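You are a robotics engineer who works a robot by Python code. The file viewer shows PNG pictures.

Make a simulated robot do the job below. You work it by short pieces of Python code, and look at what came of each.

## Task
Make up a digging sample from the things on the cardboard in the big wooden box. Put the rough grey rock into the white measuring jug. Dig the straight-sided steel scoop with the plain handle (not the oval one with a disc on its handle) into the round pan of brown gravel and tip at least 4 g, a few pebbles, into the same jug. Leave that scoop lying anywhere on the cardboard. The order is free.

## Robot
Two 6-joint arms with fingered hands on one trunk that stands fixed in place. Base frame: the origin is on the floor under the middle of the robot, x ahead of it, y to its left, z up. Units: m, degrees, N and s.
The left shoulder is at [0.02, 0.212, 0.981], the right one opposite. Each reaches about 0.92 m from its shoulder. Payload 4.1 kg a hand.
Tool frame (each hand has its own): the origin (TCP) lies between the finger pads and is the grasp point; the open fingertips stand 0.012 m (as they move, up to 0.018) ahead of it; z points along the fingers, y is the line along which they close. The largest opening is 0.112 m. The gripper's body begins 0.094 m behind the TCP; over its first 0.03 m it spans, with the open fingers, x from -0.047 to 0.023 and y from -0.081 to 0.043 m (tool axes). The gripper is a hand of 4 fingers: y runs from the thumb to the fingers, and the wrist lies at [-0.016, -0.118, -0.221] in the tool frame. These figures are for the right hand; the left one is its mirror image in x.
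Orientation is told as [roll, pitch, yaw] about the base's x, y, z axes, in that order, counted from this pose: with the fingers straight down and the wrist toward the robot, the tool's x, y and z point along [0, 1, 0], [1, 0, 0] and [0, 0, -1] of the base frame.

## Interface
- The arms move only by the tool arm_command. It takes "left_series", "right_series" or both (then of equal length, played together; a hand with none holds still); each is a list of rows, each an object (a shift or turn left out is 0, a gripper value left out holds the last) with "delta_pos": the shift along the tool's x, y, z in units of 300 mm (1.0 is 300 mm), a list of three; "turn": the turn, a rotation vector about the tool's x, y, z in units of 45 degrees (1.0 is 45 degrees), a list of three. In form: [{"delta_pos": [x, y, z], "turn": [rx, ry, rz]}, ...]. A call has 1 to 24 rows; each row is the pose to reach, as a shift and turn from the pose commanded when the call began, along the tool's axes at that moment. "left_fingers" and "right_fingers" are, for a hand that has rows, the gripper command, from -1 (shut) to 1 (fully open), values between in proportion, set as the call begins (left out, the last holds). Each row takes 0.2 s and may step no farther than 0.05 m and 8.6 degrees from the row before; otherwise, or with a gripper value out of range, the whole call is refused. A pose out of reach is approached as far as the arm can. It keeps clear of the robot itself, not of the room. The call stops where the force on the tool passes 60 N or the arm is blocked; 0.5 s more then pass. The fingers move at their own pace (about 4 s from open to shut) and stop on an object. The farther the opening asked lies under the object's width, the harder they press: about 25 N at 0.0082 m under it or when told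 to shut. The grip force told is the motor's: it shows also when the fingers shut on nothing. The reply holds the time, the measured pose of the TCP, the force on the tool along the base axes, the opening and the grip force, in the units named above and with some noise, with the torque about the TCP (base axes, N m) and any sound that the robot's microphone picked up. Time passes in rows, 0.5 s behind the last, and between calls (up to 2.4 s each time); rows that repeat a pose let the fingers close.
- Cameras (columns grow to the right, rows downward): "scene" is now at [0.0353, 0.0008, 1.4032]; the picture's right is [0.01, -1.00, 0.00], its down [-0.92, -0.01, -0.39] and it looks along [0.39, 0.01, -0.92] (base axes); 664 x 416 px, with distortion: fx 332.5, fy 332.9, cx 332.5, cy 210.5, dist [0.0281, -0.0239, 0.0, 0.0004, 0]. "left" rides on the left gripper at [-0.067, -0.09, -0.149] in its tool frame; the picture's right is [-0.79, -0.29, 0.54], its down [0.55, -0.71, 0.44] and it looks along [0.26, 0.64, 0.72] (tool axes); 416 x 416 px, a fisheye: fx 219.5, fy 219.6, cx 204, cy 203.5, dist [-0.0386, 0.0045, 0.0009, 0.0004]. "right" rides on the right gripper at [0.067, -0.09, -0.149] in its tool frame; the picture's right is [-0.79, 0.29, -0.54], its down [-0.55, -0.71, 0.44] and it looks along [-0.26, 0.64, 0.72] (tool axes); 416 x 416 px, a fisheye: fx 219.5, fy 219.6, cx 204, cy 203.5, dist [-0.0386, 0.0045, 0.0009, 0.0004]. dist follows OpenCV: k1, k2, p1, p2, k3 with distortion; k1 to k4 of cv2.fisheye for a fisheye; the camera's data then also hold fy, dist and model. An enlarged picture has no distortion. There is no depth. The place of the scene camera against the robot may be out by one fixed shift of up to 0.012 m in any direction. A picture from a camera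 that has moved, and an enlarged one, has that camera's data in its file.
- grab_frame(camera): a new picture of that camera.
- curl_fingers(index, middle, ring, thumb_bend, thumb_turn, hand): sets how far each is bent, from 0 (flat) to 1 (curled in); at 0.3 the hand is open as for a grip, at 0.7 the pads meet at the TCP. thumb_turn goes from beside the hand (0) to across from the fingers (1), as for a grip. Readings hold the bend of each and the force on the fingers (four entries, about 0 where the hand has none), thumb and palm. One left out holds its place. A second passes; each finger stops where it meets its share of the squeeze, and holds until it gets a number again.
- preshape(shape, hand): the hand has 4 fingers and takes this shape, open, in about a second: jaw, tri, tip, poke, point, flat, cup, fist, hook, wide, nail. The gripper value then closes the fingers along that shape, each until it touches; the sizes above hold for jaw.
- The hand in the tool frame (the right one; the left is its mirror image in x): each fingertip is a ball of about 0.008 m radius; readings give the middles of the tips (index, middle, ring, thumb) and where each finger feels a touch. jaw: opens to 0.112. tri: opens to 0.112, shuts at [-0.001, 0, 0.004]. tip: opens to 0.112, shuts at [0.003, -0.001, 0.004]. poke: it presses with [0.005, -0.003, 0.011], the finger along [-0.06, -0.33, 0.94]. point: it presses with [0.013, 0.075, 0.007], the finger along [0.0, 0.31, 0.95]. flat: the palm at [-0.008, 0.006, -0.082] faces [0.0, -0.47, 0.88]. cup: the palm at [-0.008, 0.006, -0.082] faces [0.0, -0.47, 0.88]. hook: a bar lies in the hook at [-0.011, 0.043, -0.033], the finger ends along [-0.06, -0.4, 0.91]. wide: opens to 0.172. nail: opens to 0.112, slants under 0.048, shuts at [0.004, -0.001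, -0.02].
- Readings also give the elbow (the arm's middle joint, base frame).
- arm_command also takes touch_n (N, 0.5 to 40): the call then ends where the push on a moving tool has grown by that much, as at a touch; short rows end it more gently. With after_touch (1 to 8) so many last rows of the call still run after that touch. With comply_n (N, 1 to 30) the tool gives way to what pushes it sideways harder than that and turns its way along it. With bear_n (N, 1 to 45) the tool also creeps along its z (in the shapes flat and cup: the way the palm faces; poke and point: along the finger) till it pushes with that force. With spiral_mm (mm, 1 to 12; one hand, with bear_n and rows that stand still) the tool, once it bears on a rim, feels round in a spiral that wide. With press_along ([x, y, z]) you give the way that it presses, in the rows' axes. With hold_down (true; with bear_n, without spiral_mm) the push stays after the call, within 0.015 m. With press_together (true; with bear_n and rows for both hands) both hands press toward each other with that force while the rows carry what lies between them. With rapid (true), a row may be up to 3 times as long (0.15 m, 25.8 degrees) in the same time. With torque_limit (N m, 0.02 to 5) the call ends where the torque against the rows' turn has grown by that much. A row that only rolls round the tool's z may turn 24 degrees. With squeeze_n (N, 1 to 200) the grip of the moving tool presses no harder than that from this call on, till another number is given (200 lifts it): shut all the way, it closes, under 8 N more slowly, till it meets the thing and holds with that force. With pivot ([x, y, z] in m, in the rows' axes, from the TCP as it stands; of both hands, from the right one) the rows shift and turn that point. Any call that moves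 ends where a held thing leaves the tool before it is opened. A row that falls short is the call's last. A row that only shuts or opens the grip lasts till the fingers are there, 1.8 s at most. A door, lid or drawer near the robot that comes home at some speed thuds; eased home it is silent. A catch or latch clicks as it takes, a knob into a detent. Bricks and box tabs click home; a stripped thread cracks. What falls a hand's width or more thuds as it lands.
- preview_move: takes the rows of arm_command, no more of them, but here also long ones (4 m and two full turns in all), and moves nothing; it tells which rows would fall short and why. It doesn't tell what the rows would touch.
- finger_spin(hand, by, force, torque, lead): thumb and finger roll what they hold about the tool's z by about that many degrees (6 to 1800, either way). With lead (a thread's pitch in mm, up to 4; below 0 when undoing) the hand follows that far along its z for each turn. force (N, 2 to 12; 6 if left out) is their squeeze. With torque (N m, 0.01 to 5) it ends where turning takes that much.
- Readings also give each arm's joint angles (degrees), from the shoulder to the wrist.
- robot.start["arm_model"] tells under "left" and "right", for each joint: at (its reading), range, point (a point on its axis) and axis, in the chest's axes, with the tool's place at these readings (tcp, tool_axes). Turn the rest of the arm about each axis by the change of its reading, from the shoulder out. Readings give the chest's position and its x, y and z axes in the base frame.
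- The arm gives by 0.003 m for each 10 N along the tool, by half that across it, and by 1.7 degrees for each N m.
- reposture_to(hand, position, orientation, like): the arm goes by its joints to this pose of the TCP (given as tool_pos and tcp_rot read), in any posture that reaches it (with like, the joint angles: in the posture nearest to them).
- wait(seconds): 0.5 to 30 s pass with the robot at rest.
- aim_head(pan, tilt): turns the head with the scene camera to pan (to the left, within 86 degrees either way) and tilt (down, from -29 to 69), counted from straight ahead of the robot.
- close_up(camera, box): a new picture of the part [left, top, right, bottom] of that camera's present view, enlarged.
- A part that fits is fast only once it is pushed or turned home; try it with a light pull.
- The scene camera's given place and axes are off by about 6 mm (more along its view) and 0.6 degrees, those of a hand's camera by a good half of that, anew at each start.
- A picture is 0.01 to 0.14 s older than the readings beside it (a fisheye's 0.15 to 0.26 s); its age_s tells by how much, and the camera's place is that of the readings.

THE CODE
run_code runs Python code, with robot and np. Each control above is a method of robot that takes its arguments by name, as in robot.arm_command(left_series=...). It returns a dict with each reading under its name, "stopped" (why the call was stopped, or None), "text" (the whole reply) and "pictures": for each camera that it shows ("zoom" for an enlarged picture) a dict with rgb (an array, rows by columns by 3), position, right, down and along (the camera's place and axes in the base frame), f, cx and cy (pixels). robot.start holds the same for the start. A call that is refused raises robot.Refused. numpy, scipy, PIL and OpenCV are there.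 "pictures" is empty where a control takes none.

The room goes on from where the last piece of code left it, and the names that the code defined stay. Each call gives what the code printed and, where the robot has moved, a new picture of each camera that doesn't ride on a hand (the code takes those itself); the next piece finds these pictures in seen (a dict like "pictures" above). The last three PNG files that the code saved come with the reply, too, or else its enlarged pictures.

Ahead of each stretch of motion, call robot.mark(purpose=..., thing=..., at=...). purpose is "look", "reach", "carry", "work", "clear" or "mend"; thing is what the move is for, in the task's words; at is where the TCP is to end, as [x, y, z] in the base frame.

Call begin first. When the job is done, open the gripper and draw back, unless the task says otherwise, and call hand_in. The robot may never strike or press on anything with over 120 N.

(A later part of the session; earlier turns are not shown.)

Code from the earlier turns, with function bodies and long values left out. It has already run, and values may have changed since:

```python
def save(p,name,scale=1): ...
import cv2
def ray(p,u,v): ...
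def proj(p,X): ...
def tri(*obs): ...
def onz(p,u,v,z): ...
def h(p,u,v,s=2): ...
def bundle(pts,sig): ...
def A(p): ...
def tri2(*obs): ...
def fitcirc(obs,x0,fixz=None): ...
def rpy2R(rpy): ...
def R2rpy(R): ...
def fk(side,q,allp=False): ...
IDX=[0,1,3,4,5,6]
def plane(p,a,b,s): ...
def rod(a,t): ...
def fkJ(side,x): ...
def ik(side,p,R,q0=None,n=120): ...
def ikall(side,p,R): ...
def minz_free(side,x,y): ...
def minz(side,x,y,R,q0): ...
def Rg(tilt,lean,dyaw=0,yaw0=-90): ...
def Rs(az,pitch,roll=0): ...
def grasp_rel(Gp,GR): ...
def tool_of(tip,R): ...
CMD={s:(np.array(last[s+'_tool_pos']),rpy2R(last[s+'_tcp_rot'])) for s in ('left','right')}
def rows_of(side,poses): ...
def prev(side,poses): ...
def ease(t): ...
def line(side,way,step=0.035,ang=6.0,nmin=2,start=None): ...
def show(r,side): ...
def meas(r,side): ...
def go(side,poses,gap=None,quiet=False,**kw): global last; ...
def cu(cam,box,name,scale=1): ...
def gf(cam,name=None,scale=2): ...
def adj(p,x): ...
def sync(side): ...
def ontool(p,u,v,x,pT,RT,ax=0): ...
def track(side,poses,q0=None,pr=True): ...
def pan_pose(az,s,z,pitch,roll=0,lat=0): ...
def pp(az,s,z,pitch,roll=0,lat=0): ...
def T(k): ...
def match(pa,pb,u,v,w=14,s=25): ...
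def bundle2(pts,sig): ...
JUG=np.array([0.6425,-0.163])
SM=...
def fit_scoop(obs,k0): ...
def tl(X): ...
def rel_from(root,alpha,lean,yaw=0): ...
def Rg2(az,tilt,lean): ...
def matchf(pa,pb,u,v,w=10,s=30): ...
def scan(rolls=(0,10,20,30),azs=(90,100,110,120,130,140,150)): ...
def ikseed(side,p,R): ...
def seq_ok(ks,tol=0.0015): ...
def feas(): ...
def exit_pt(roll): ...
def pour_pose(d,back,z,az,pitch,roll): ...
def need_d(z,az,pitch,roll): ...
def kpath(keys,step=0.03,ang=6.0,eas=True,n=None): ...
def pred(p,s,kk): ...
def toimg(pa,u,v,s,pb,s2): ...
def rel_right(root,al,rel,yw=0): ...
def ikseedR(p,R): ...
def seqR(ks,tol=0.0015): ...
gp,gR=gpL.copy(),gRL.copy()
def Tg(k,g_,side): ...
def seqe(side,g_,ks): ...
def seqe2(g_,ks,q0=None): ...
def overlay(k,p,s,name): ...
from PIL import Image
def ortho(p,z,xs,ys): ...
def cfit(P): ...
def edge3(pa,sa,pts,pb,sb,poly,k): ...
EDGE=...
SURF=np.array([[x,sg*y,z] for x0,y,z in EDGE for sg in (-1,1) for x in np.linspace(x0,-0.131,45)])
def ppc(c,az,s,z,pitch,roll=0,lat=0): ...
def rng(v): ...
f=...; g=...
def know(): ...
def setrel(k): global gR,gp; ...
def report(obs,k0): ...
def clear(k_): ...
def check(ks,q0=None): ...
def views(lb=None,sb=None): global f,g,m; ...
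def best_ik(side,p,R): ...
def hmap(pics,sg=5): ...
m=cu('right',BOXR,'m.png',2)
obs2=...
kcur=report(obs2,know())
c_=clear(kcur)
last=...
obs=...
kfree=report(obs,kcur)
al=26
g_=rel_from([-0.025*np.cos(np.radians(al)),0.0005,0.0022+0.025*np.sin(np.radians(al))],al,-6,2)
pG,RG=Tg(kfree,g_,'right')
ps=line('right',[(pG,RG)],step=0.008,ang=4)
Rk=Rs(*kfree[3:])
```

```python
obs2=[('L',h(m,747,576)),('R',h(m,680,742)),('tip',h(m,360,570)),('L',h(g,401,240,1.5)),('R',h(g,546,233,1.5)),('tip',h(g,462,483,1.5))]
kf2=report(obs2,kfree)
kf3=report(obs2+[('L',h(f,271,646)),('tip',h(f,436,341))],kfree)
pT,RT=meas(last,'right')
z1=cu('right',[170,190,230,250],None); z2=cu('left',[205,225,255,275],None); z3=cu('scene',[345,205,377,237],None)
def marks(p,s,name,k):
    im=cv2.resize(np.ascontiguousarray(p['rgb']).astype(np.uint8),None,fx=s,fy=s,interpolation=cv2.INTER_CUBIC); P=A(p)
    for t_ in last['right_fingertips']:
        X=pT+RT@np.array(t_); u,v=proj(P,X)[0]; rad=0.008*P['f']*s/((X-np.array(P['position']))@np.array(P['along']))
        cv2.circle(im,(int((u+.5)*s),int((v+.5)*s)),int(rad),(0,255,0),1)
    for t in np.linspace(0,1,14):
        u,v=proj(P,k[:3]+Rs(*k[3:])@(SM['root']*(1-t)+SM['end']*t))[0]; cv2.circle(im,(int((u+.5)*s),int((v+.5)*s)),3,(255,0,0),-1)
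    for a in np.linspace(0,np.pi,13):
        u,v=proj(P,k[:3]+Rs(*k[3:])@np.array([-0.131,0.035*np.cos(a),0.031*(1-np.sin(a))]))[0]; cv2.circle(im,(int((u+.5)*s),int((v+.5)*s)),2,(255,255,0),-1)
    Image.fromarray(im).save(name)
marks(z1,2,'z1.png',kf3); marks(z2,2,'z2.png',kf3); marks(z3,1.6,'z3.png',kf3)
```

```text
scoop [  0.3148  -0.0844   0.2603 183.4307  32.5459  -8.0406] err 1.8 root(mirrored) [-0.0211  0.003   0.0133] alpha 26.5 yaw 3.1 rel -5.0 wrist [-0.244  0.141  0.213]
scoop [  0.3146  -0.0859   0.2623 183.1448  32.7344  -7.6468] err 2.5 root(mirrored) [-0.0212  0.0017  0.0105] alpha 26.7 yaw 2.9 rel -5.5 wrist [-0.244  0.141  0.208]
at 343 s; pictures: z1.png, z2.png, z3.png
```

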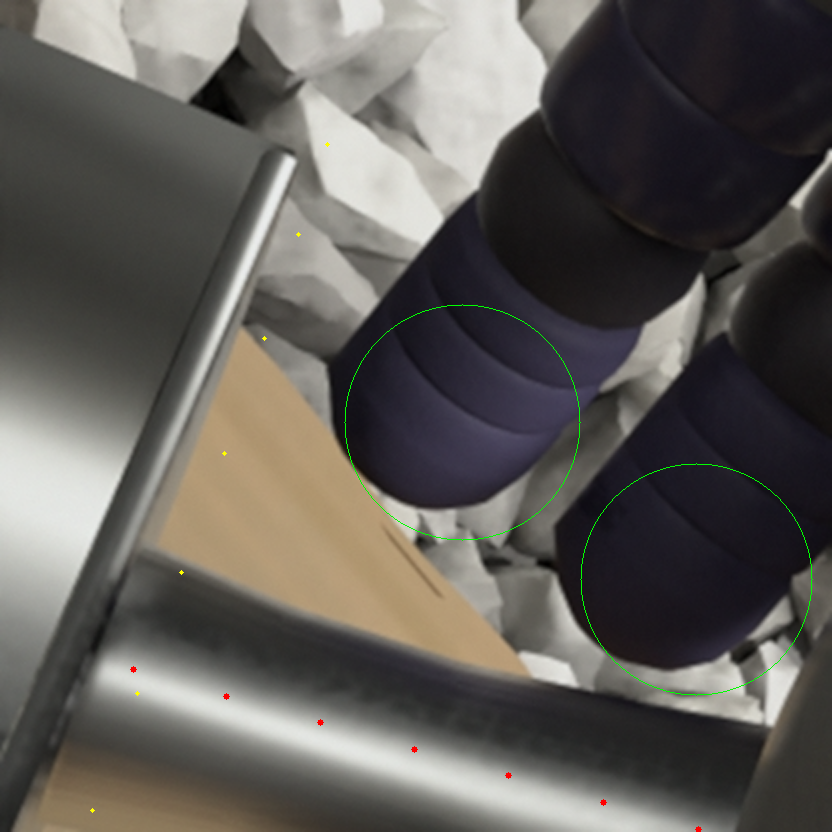

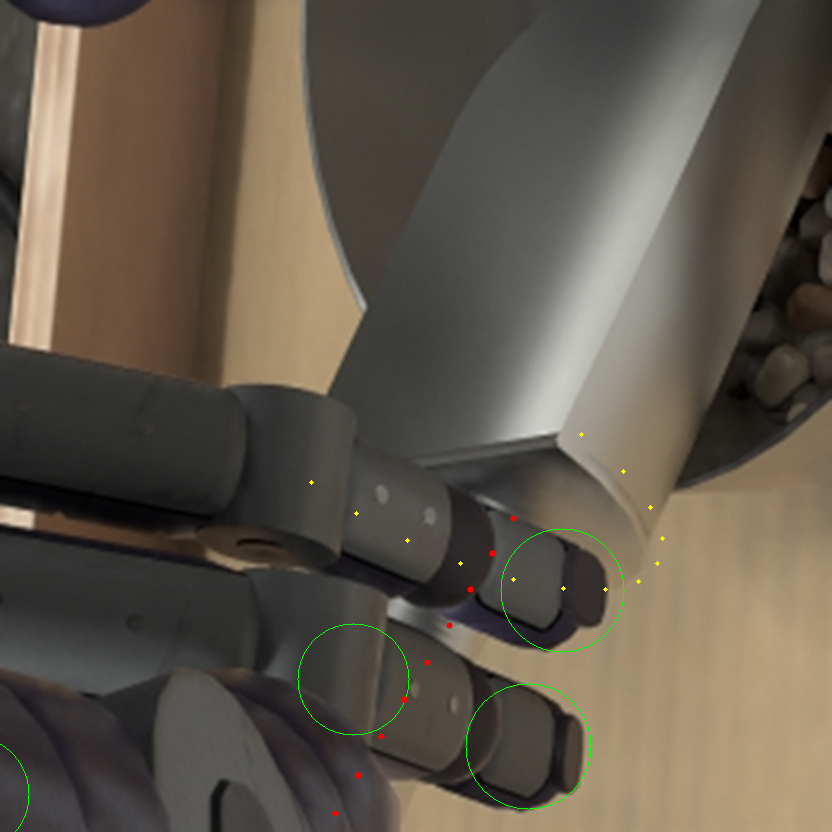

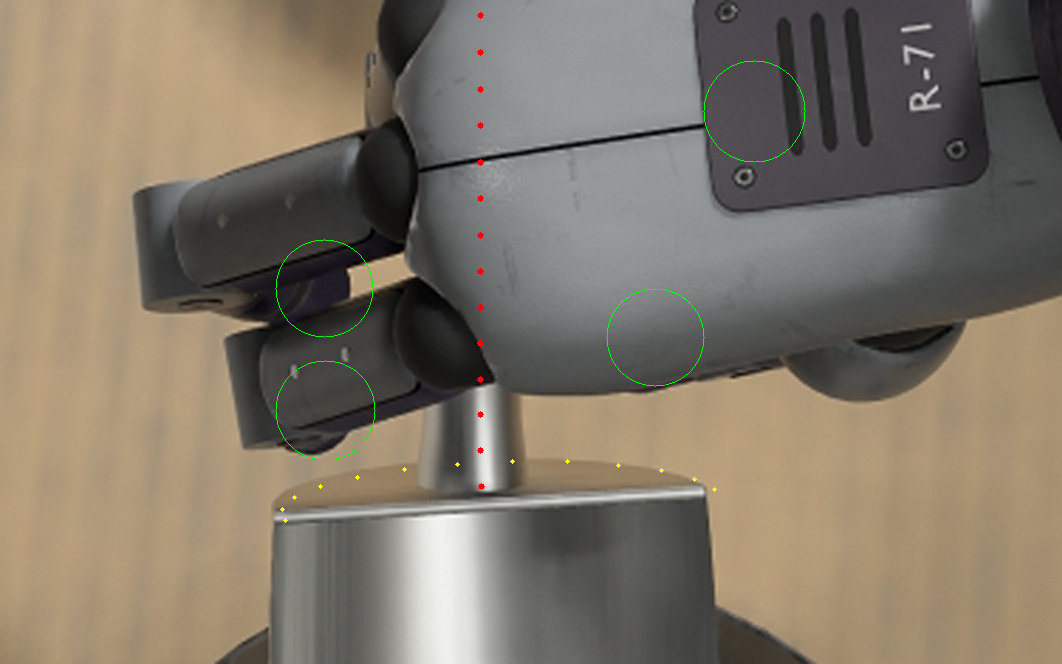

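```python
pc,Rc=CMD['right']; p_=pc+Rc@np.array([-0.001,0.001,-0.002])
r=go('right',[(p_,Rc)],quiet=True); print(r['right_tool_pos'],(RT.T@(np.array(r['right_tool_pos'])-pT)).round(4))
r=robot.curl_fingers(hand='right',ring=0.84); last=r; print(r['right_bend'],r['right_finger forces'],r['right_fingertips'])
r=robot.curl_fingers(hand='right',index=0.69,middle=0.69,thumb_bend=0.70); last=r; show(r,'right')
last=robot.wait(seconds=0.5); print(last['right_bend'],last['right_finger forces'],last['right_fingertips'],last['right_touch'])
views()
```

```text
[0.4343, -0.0838, 0.3628] [ 0.      0.0011 -0.0012]
[0.55, 0.56, 0.84, 0.55, 1.0] [0.1, 0.0, 0.4, 0.0, 0.0, 0.0] [[0.0084, 0.028, 0.0054], [-0.0112, 0.0266, 0.0037], [-0.0275, -0.0169, -0.0213], [-0.0003, -0.028, 0.0031]]
t 349.1 stopped None
  right_tool_pos [0.4341, -0.0839, 0.363]
  right_tcp_rot [-12.2, -12.0, 98.6]
  right_force [-0.5, -0.6, 2.3]
  right_mean force [-0.03, -0.25, 0.46]
  right_wrist_torque [-0.03, 0.04, -0.01]
  right_finger_gap 0.0129
  right_gripper_force 10.9
  right_shape fingers
  right_bend [0.63, 0.62, 0.84, 0.7, 1.0]
  right_finger forces [6.2, 5.0, 0.0, 0.0, 11.3, 0.1]
  right_fingertips [[0.0068, 0.0149, 0.0065], [-0.0111, 0.0158, 0.0085], [-0.0264, -0.0183, -0.0224], [-0.0001, -0.0125, 0.004]]
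  right_touch [[0.0065, 0.0099, 0.0053], [-0.0119, 0.0119, 0.0036], None, [0.0001, -0.0066, 0.0039]]
  right_joint angles [26.1, 100.6, 0.0, 81.4, -106.9, -29.7, -21.9]
[0.63, 0.62, 0.84, 0.69, 1.0] [6.7, 5.2, 0.0, 0.1, 12.1, 0.1] [[0.0068, 0.0149, 0.0065], [-0.0111, 0.0158, 0.0085], [-0.0264, -0.0183, -0.0224], [0.0003, -0.0123, 0.0041]] [[0.0074, 0.0096, 0.0057], [-0.0105, 0.0124, 0.004], None, [-0.0001, -0.005, 0.004]]
at 351 s; pictures: scene, m.png, f.png, g.png
```

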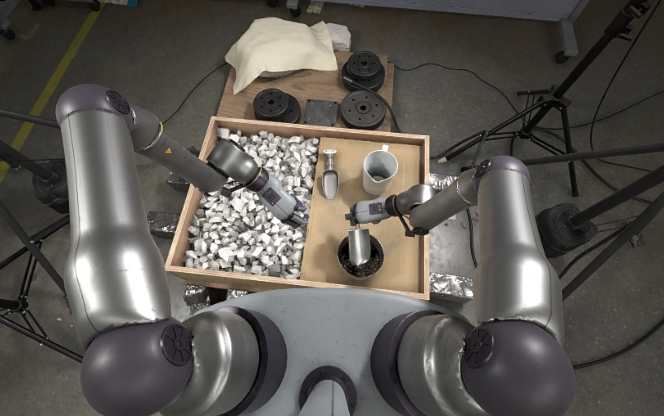

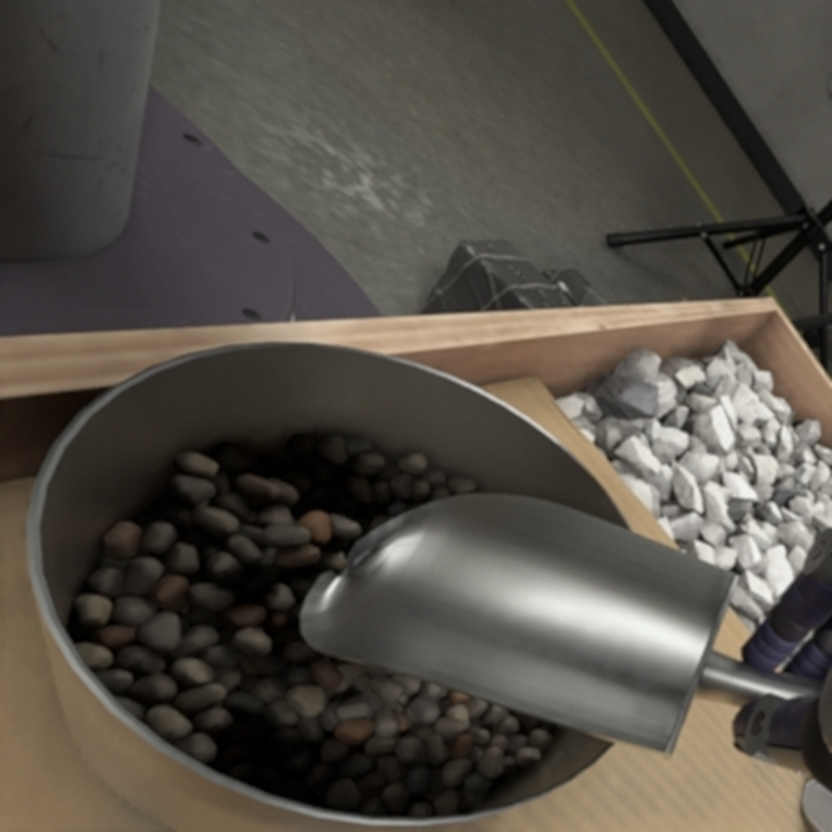

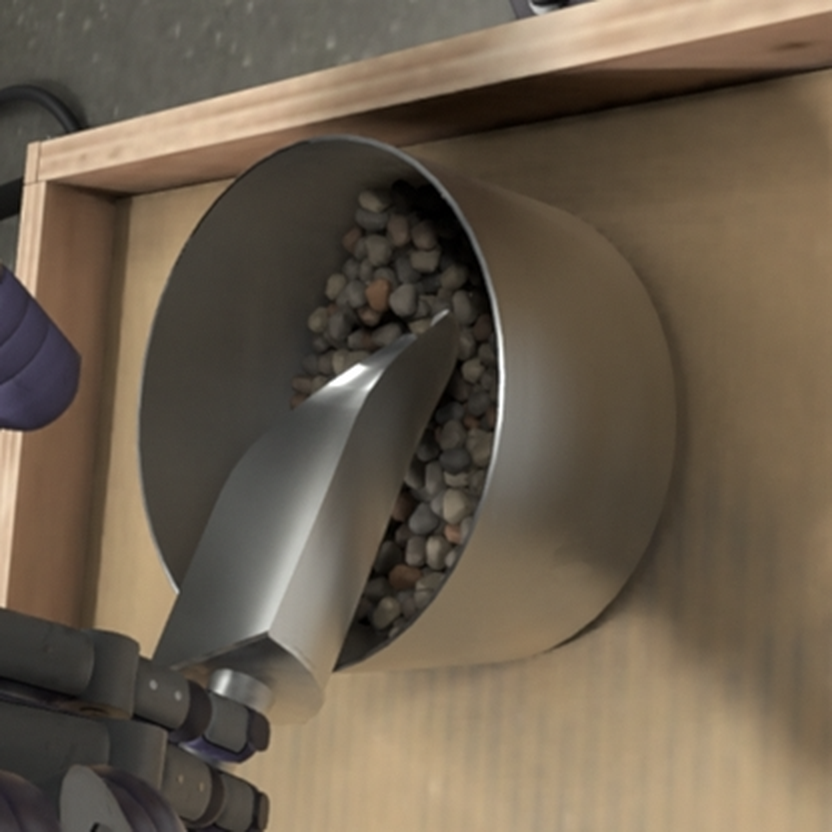

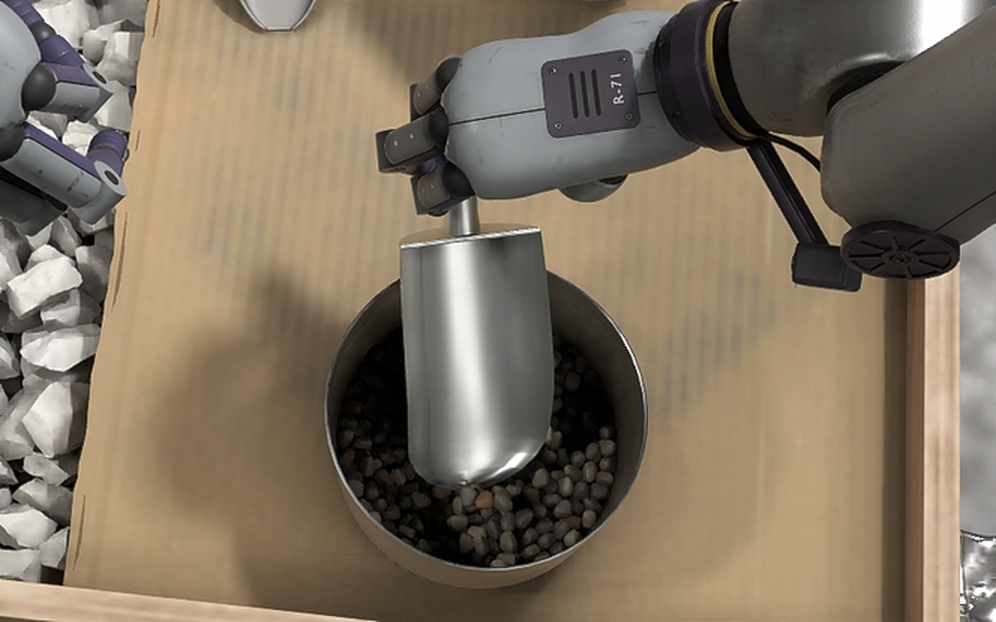

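```python
r=robot.curl_fingers(hand='right',index=0.735,middle=0.705,thumb_bend=0.715); last=r; show(r,'right')
last=robot.wait(seconds=1.0); print(last['right_bend'],last['right_finger forces'],last['right_fingertips'],last['right_touch'])
views()
```

```text
t 353.8 stopped None
  right_tool_pos [0.434, -0.0839, 0.3629]
  right_tcp_rot [-12.2, -12.0, 98.6]
  right_force [-0.8, -0.8, 0.1]
  right_mean force [-0.35, -0.09, 0.42]
  right_wrist_torque [0.01, 0.02, 0.02]
  right_finger_gap 0.0118
  right_gripper_force 17.4
  right_shape fingers
  right_bend [0.64, 0.63, 0.84, 0.69, 1.0]
  right_finger forces [10.0, 7.3, 0.1, 0.1, 17.3, 0.0]
  right_fingertips [[0.0069, 0.0137, 0.0064], [-0.0112, 0.0141, 0.0072], [-0.0264, -0.0183, -0.0224], [-0.0002, -0.0124, 0.0031]]
  right_touch [[0.0079, 0.0093, 0.0063], [-0.0098, 0.012, 0.003], None, [-0.0001, -0.0057, 0.0034]]
  right_joint angles [26.1, 100.6, 0.0, 81.3, -106.9, -29.7, -21.8]
[0.63, 0.63, 0.84, 0.69, 1.0] [10.1, 7.3, 0.0, 0.0, 17.4, 0.0] [[0.007, 0.0152, 0.0063], [-0.0112, 0.0141, 0.0072], [-0.0264, -0.0183, -0.0224], [-0.0001, -0.011, 0.0042]] [[0.0073, 0.0098, 0.0059], [-0.0096, 0.0105, 0.0039], None, [-0.0001, -0.0061, 0.0042]]
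at 356 s; pictures: scene, m.png, f.png, g.png
```

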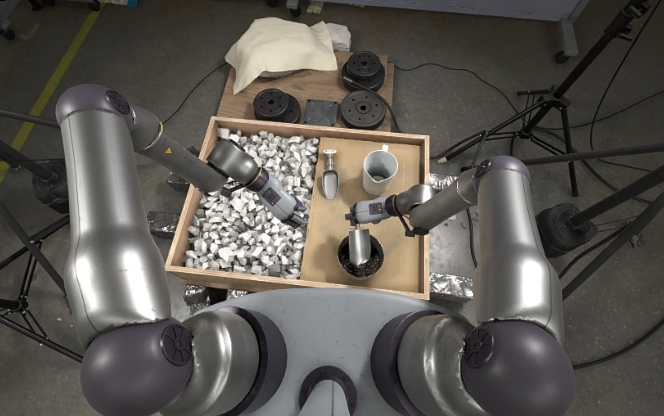

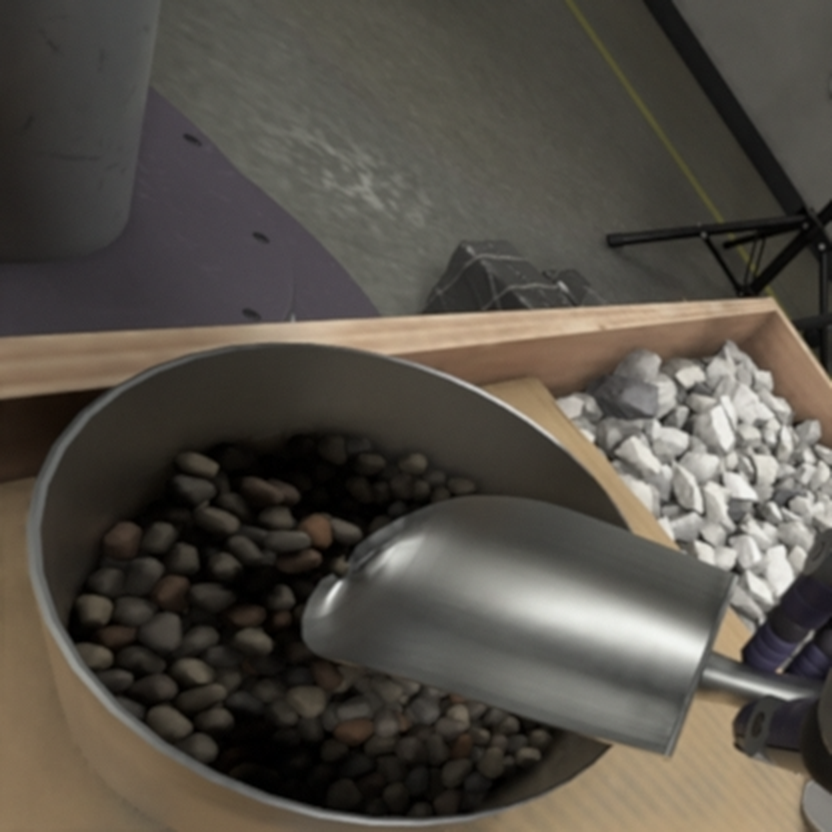

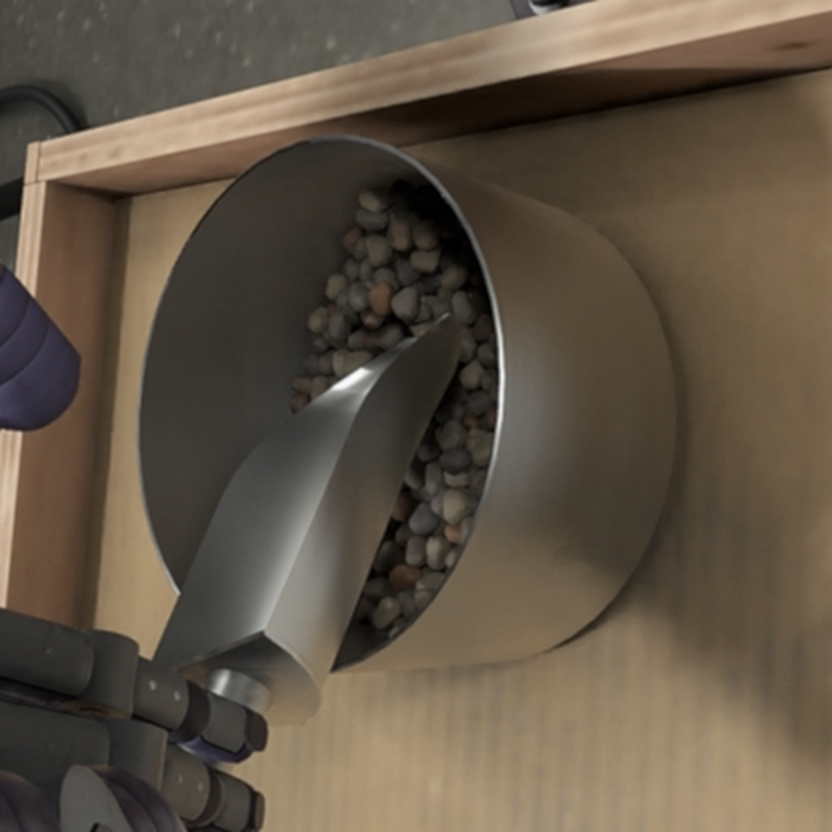

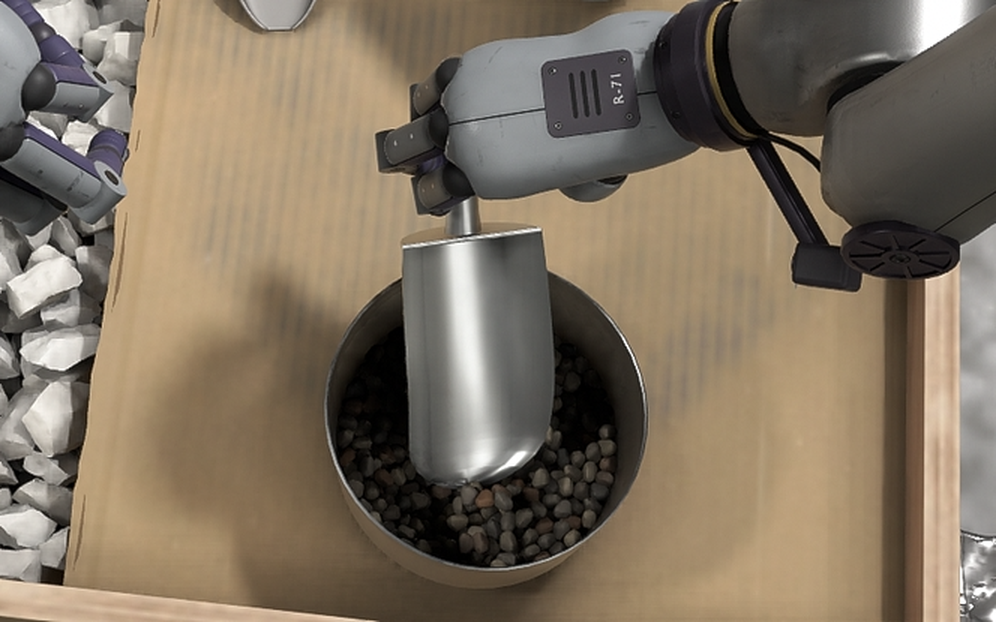

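```python
obs2=[('L',h(m,735,573)),('R',h(m,670,757)),('tip',h(m,344,577)),('L',h(g,402,247,1.5)),('R',h(g,542,229,1.5)),('tip',h(g,465,486,1.5)),('L',h(f,265,631))]
kcur=report(obs2,kf3); sync('right'); k0=know(); G=(gp.copy(),gR.copy())
SURF0=SURF.copy()
SURF=np.vstack([SURF0,[[x0+0.002,sg*y,z] for x0,y,z0 in EDGE for sg in (-1,1) for z in np.linspace(z0,0.031,5)]])
kA=pp(184,0.002,0.281,46,-10); kB=pp(181,-0.035,0.282,70,-3); kC=pp(180,-0.054,0.275,92,0)
ks=kpath([k0,kA,kB,kC],step=0.02,ang=4.5)
q=check(ks)
STK=[pp(180,-0.05,0.266,93,0),pp(180,-0.02,0.258,92,0),pp(180,0.01,0.257,88,0),pp(180,0.028,0.258,76,0),pp(180,0.036,0.262,60,0)]
check(STK,q)
print(prev('right',[T(k_) for k_ in ks+STK])['text'])
```

```text
scoop [  0.3122  -0.0865   0.261  186.3464  32.2683 -14.9184] err 2.5 root(mirrored) [-0.0227  0.0032  0.0148] alpha 25.6 yaw 4.6 rel 1.8 wrist [-0.238  0.117  0.233]
[ 0.316 -0.088  0.266] [186.  35. -14.] [ 24.8  98.5  86.9 -95.  -29.4 -34. ] 0.0 [0.0099, 0.0437, 0.0269, 0.2629]
[ 0.32  -0.089  0.271] [185.  37. -13.] [ 23.1  96.1  92.8 -81.7 -30.5 -47.4] 0.0 [0.0172, 0.0541, 0.0375, 0.2687]
[ 0.326 -0.09   0.277] [185.  41. -12.] [ 21.7  94.1  98.3 -69.6 -33.4 -60.1] 0.0 [0.024, 0.0654, 0.0488, 0.2744]
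[ 0.332 -0.091  0.281] [184.  45. -10.] [ 20.7  92.9 102.9 -59.7 -37.8 -71.2] 0.0 [0.0285, 0.0751, 0.0584, 0.2779]
[ 0.339 -0.091  0.281] [184.  49.  -9.] [ 20.2  92.7 106.6 -52.2 -43.4 -80.8] 0.0 [0.0298, 0.0818, 0.0649, 0.2782]
[ 0.347 -0.091  0.282] [183.  54.  -7.] [ 20.   93.2 109.9 -46.7 -49.9 -88.9] 0.0 [0.0298, 0.088, 0.0707, 0.2783]
[ 0.355 -0.091  0.282] [182.  59.  -6.] [ 20.3  94.5 112.7 -43.1 -57.1 -96. ] 0.0 [0.0289, 0.0934, 0.076, 0.2784]
[ 0.362 -0.09   0.282] [182.  64.  -4.] [  21.1   96.3  114.7  -41.3  -64.4 -102.2] 0.0 [0.0276, 0.0981, 0.0804, 0.2784]
[ 0.369 -0.09   0.282] [181.  69.  -3.] [  22.6   98.7  116.1  -41.4  -71.2 -108.1] 0.0 [0.0264, 0.1019, 0.0841, 0.2783]
[ 0.374 -0.09   0.282] [181.  73.  -2.] [  24.9  101.4  116.6  -43.3  -76.8 -113.8] 0.0 [0.0255, 0.1047, 0.0869, 0.2779]
[ 0.379 -0.09   0.281] [181.  78.  -2.] [  28.1  104.2  116.2  -46.4  -81.  -119.3] 0.0 [0.0244, 0.1061, 0.0884, 0.2768]
[ 0.383 -0.09   0.279] [180.  82.  -1.] [  31.8  107.   115.1  -50.4  -83.6 -124.3] 0.0 [0.0236, 0.1066, 0.0889, 0.2753]
[ 0.386 -0.091  0.278] [180.  86.  -1.] [  35.9  109.6  113.5  -55.   -84.7 -128.6] 0.0 [0.0231, 0.1065, 0.089, 0.2737]
[ 0.388 -0.091  0.276] [180.  89.  -0.] [  39.9  111.7  111.6  -59.5  -84.7 -131.9] 0.0 [0.0206, 0.1063, 0.089, 0.2722]
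[ 0.39  -0.091  0.275] [180.  92.  -0.] [  43.3  113.4  109.8  -63.4  -84.1 -134.2] 0.0 [0.0187, 0.1061, 0.0889, 0.2699]
[ 0.386 -0.091  0.266] [180  93   0] [  46.7  115.1  107.3  -66.5  -82.2 -135. ] 0.0 [0.0221, 0.1001, 0.0838, 0.2604]
[ 0.356 -0.091  0.258] [180  92   0] [  54.   116.3  108.1  -70.4  -77.8 -138.3] 0.0 [0.0356, 0.1011, 0.0937, 0.2529]
[ 0.326 -0.091  0.257] [180  88   0] [  55.8  115.2  112.3  -68.1  -75.9 -140.2] 0.0 [0.0201, 0.0935, 0.0799, 0.253]
[ 0.308 -0.091  0.258] [180  76   0] [  38.3  110.   118.4  -49.7  -81.2 -128.7] 0.0 [0.0097, 0.0999, 0.0865, 0.2541]
[ 0.3   -0.091  0.262] [180  60   0] [  21.1  102.   117.8  -33.2  -71.9 -106.1] 0.0 [0.0076, 0.0889, 0.0813, 0.2585]
every row is in reach
right fingertips at the last pose, as now bent (base frame): [[0.359, -0.08, 0.402], [0.373, -0.082, 0.413], [0.363, -0.115, 0.445], [0.36, -0.106, 0.407]]
at 358 s; pictures: scene
```

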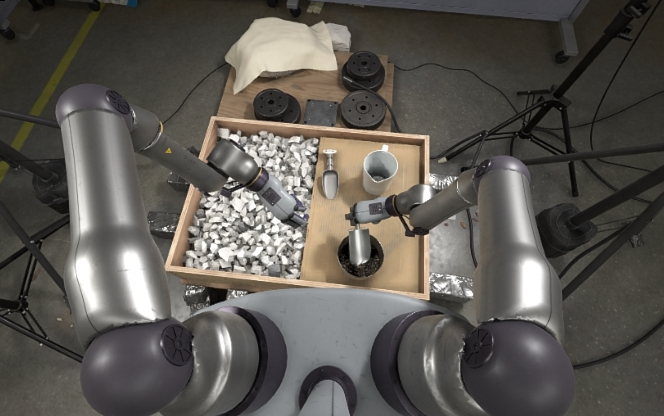

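```python
robot.mark(purpose='work',thing='straight-sided steel scoop, into the pan of brown gravel',at=[float(v) for v in T(kC)[0]])
r=go('right',[T(k_) for k_ in ks])
views()
```

```text
t 361.7 stopped None
  right_tool_pos [0.3624, -0.096, 0.4321]
  right_tcp_rot [-72.1, -4.7, 86.6]
  right_force [-0.2, -0.4, -1.4]
  right_wrist_torque [0.02, -0.04, 0.0]
  right_finger_gap 0.0117
  right_gripper_force 18.4
  right_shape fingers
  right_bend [0.63, 0.62, 0.83, 0.69, 1.0]
  right_finger forces [10.0, 8.0, 1.4, 0.0, 16.7, 0.0]
  right_fingertips [[0.007, 0.0152, 0.0063], [-0.0118, 0.0156, 0.008], [-0.0261, -0.0162, -0.0215], [-0.0001, -0.011, 0.0042]]
  right_touch [[0.0075, 0.0099, 0.0062], [-0.0111, 0.0127, 0.0037], [-0.032, 0.006, -0.0211], [0.0004, -0.0044, 0.0041]]
  right_joint angles [42.7, 113.2, 0.0, 110.1, -62.9, -84.5, -134.1]
  right joints allow a turn about the tool's z of [10.0, -80.0]
  cmd [ 0.3607 -0.0957  0.4311] [-72.1  -4.6  86.6]
at 362 s; pictures: scene, m.png, f.png, g.png
```

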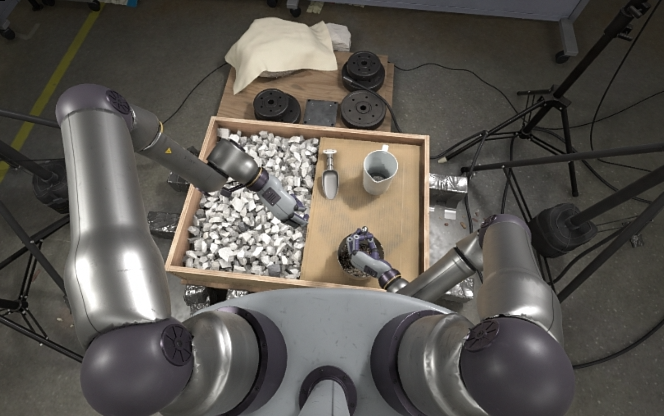

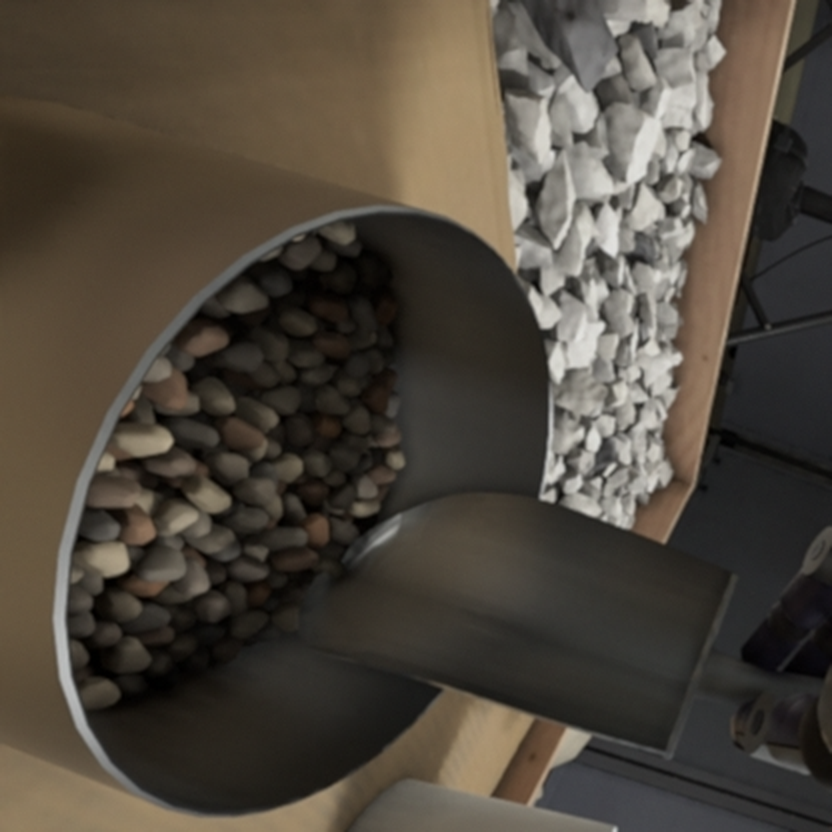

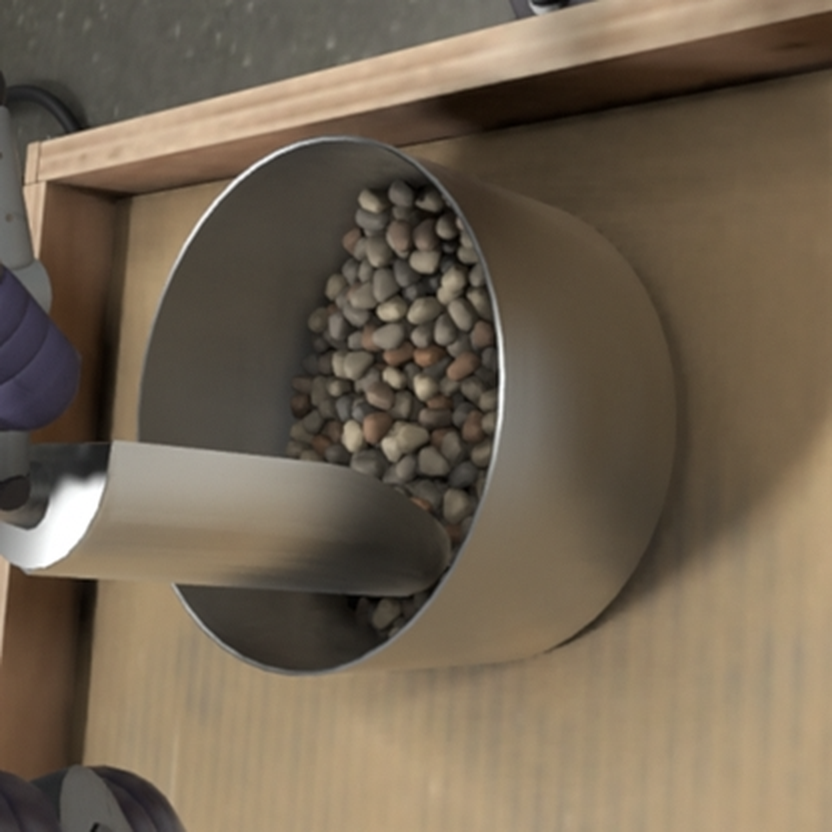

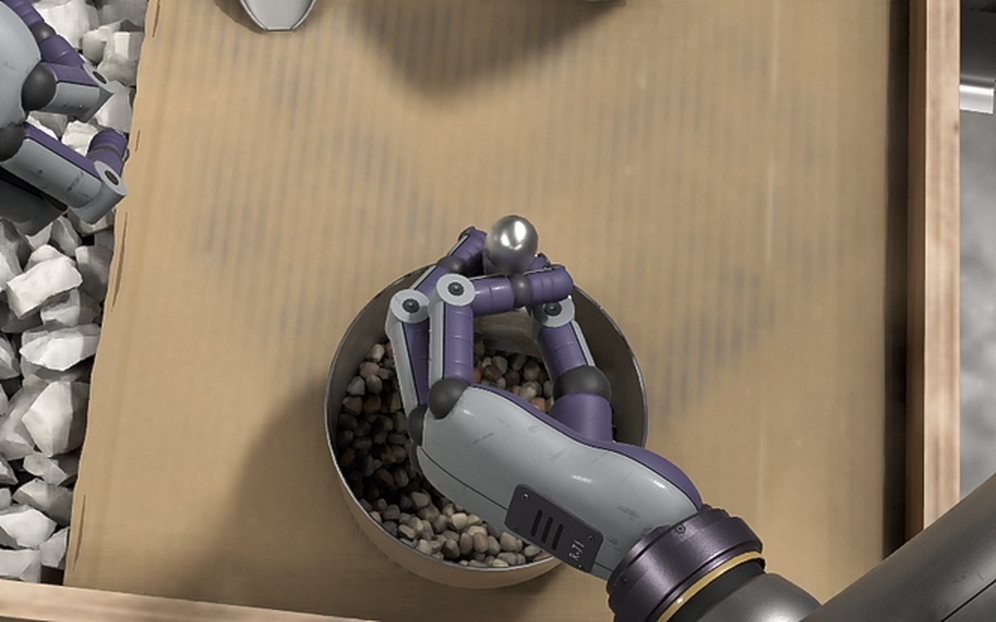

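```python
k0=know()
ks=kpath([k0]+STK[:3],step=0.005,ang=2,eas=False)
robot.mark(purpose='work',thing='straight-sided steel scoop, dig into the brown gravel',at=[float(v) for v in T(STK[-1])[0]])
r=go('right',[T(k_) for k_ in ks],touch_n=5.0)
print(len(ks),know().round(4))
views()
```

```text
t 366.2 stopped None
  right_tool_pos [0.3079, -0.0956, 0.4161]
  right_tcp_rot [-68.6, -4.5, 86.2]
  right_force [1.0, 0.0, -0.5]
  right_wrist_torque [0.02, -0.19, 0.03]
  right_finger_gap 0.0118
  right_gripper_force 21.1
  right_shape fingers
  right_bend [0.62, 0.62, 0.82, 0.69, 1.0]
  right_finger forces [10.3, 8.6, 6.7, 0.0, 17.0, 0.0]
  right_fingertips [[0.0071, 0.0158, 0.006], [-0.011, 0.0178, 0.0081], [-0.0266, -0.0145, -0.02], [0.0003, -0.0096, 0.0028]]
  right_touch [[0.007, 0.0111, 0.0062], [-0.0112, 0.013, 0.0043], [-0.0324, 0.0055, -0.0201], [0.0001, -0.0047, 0.0031]]
  right_joint angles [55.6, 115.2, 0.0, 112.5, -68.3, -76.4, -140.3]
  right joints allow a turn about the tool's z of [10.0, -90.0]
  cmd [ 0.3077 -0.0957  0.4148] [-68.1  -4.4  86.3]
15 [  0.3257  -0.0908   0.257  180.      88.       0.    ]
at 367 s; pictures: scene, m.png, f.png, g.png
```

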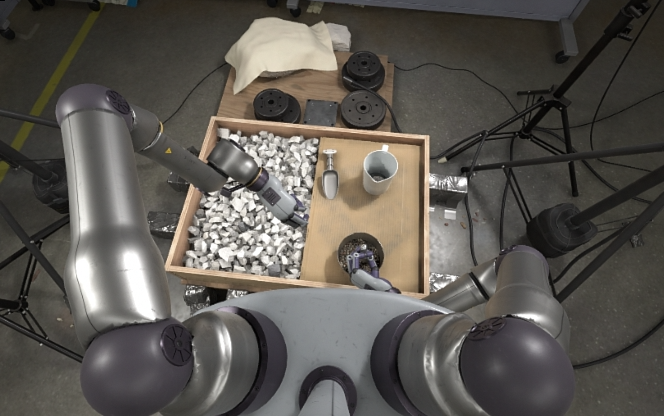

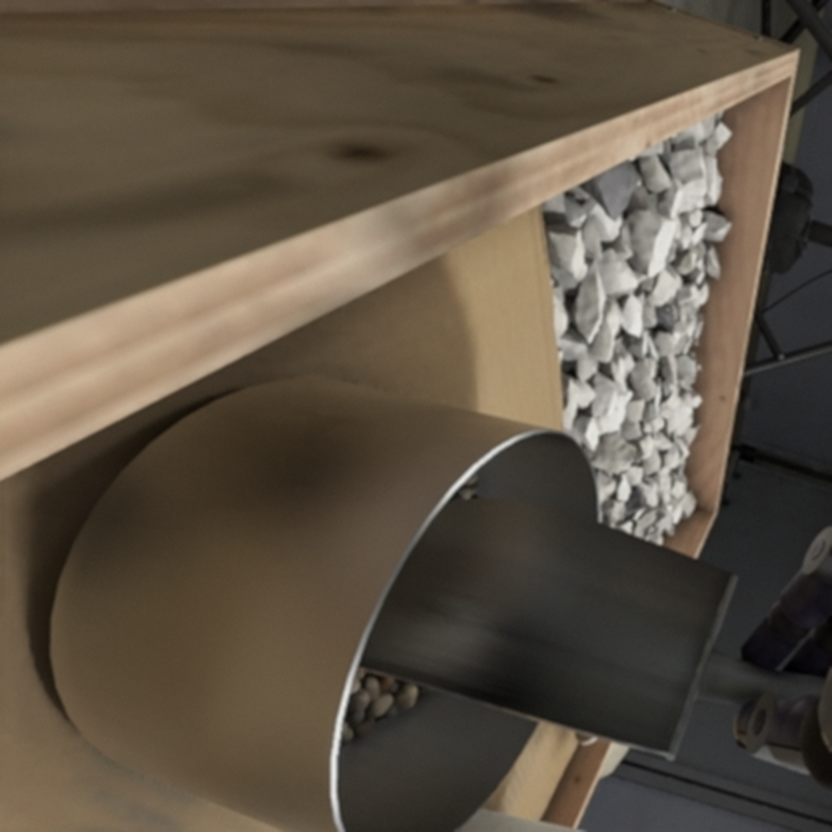

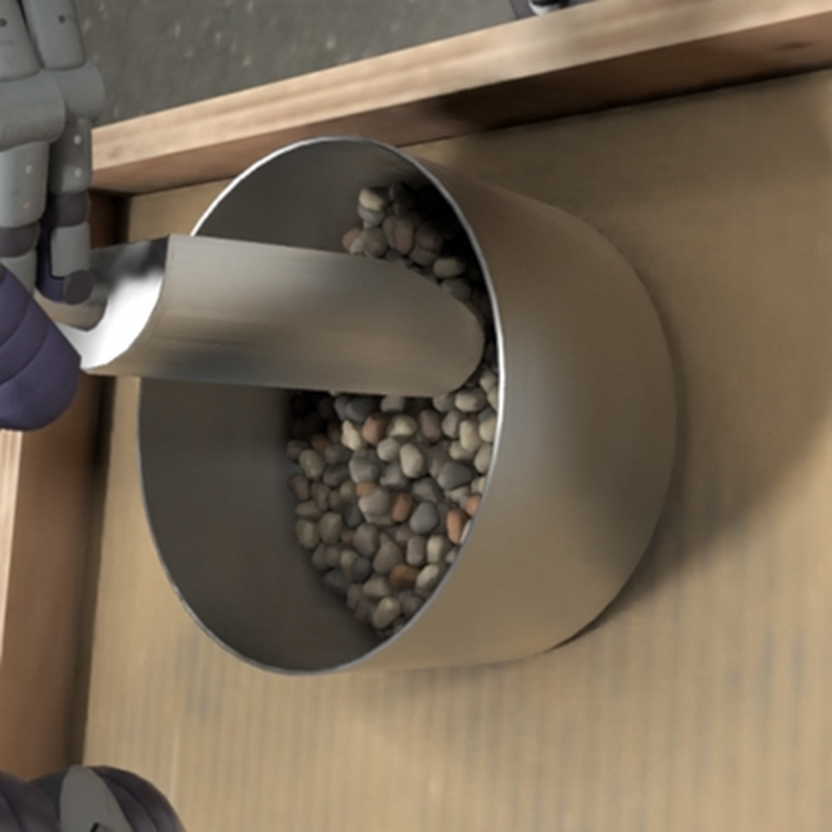

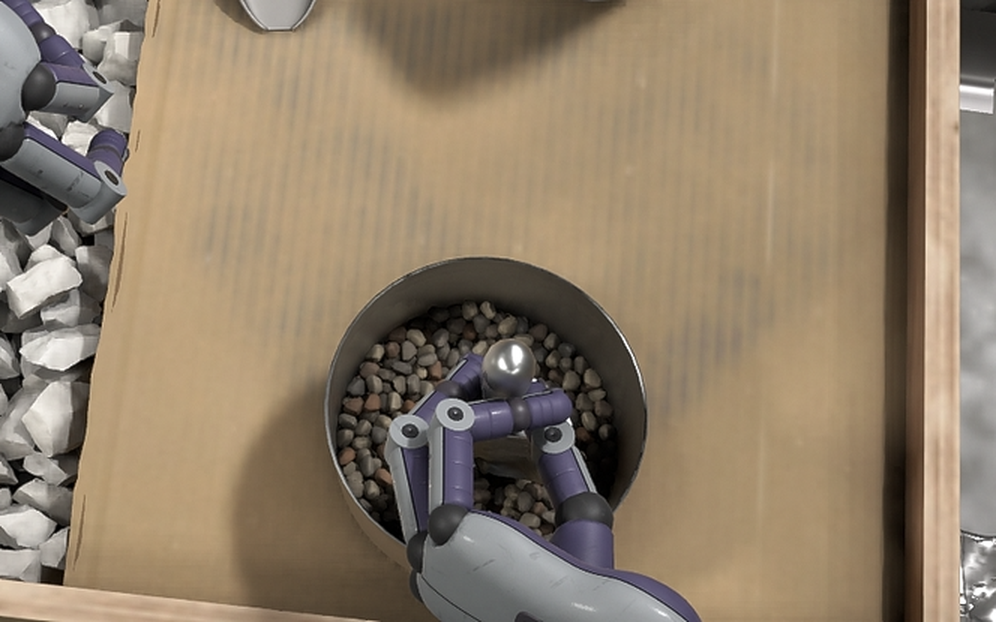

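```python
k0=know()
K=[k0,pp(180,0.026,0.258,79,0),pp(180,0.034,0.262,63,0),pp(180,0.038,0.271,46,0)]
ks=kpath(K,step=0.006,ang=2.5,eas=False)
q=check(ks[::3])
r=go('right',[T(k_) for k_ in ks],touch_n=4.5)
print(len(ks),know().round(4))
views()
```

```text
[ 0.32  -0.091  0.257] [180.  86.   0.] [  52.5  114.2  114.1  -64.2  -77.3 -138.8] 0.0 [0.0167, 0.0943, 0.0805, 0.2532]
[ 0.309 -0.091  0.258] [180.  78.   0.] [  41.6  111.   117.9  -52.8  -80.8 -131.6] 0.0 [0.0104, 0.0985, 0.0847, 0.2542]
[ 0.305 -0.091  0.26 ] [180.  71.   0.] [  31.1  107.3  119.3  -42.7  -80.6 -121.1] 0.0 [0.0084, 0.1015, 0.0924, 0.2559]
[ 0.302 -0.091  0.262] [180.  63.   0.] [  23.4  103.5  118.7  -35.4  -75.4 -110.4] 0.0 [0.0083, 0.0943, 0.0866, 0.2583]
[ 0.3   -0.091  0.265] [180.  56.   0.] [  18.3   99.8  116.6  -31.   -66.7 -100.7] 0.0 [0.0091, 0.0833, 0.075, 0.2617]
[ 0.298 -0.091  0.269] [180.  48.   0.] [ 14.9  96.8 112.8 -29.4 -55.9 -91.5] 0.0 [0.0102, 0.0724, 0.0638, 0.2664]
t 373.6 stopped None
  right_tool_pos [0.3906, -0.0952, 0.4018]
  right_tcp_rot [-26.2, -0.4, 84.2]
  right_force [0.4, 0.5, -1.8]
  right_wrist_torque [0.03, -0.07, -0.04]
  right_finger_gap 0.0117
  right_gripper_force 20.6
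  right_shape fingers
  right_bend [0.62, 0.61, 0.82, 0.69, 1.0]
  right_finger forces [10.3, 9.0, 4.3, 0.0, 17.2, 0.0]
  right_fingertips [[0.0071, 0.0158, 0.006], [-0.011, 0.0178, 0.0081], [-0.0269, -0.0135, -0.0186], [0.0003, -0.0096, 0.0028]]
  right_touch [[0.0071, 0.0116, 0.0061], [-0.0111, 0.0132, 0.0043], [-0.0322, 0.0061, -0.0189], [-0.0002, -0.0035, 0.0033]]
  right_joint angles [13.5, 95.7, 0.0, 111.4, -28.7, -51.8, -88.4]
  right joints allow a turn about the tool's z of [80.0, -50.0]
  cmd [ 0.3899 -0.0957  0.4003] [-26.2  -0.8  84.3]
17 [  0.2977  -0.0908   0.271  180.      46.       0.    ]
at 374 s; pictures: scene, m.png, f.png, g.png
```

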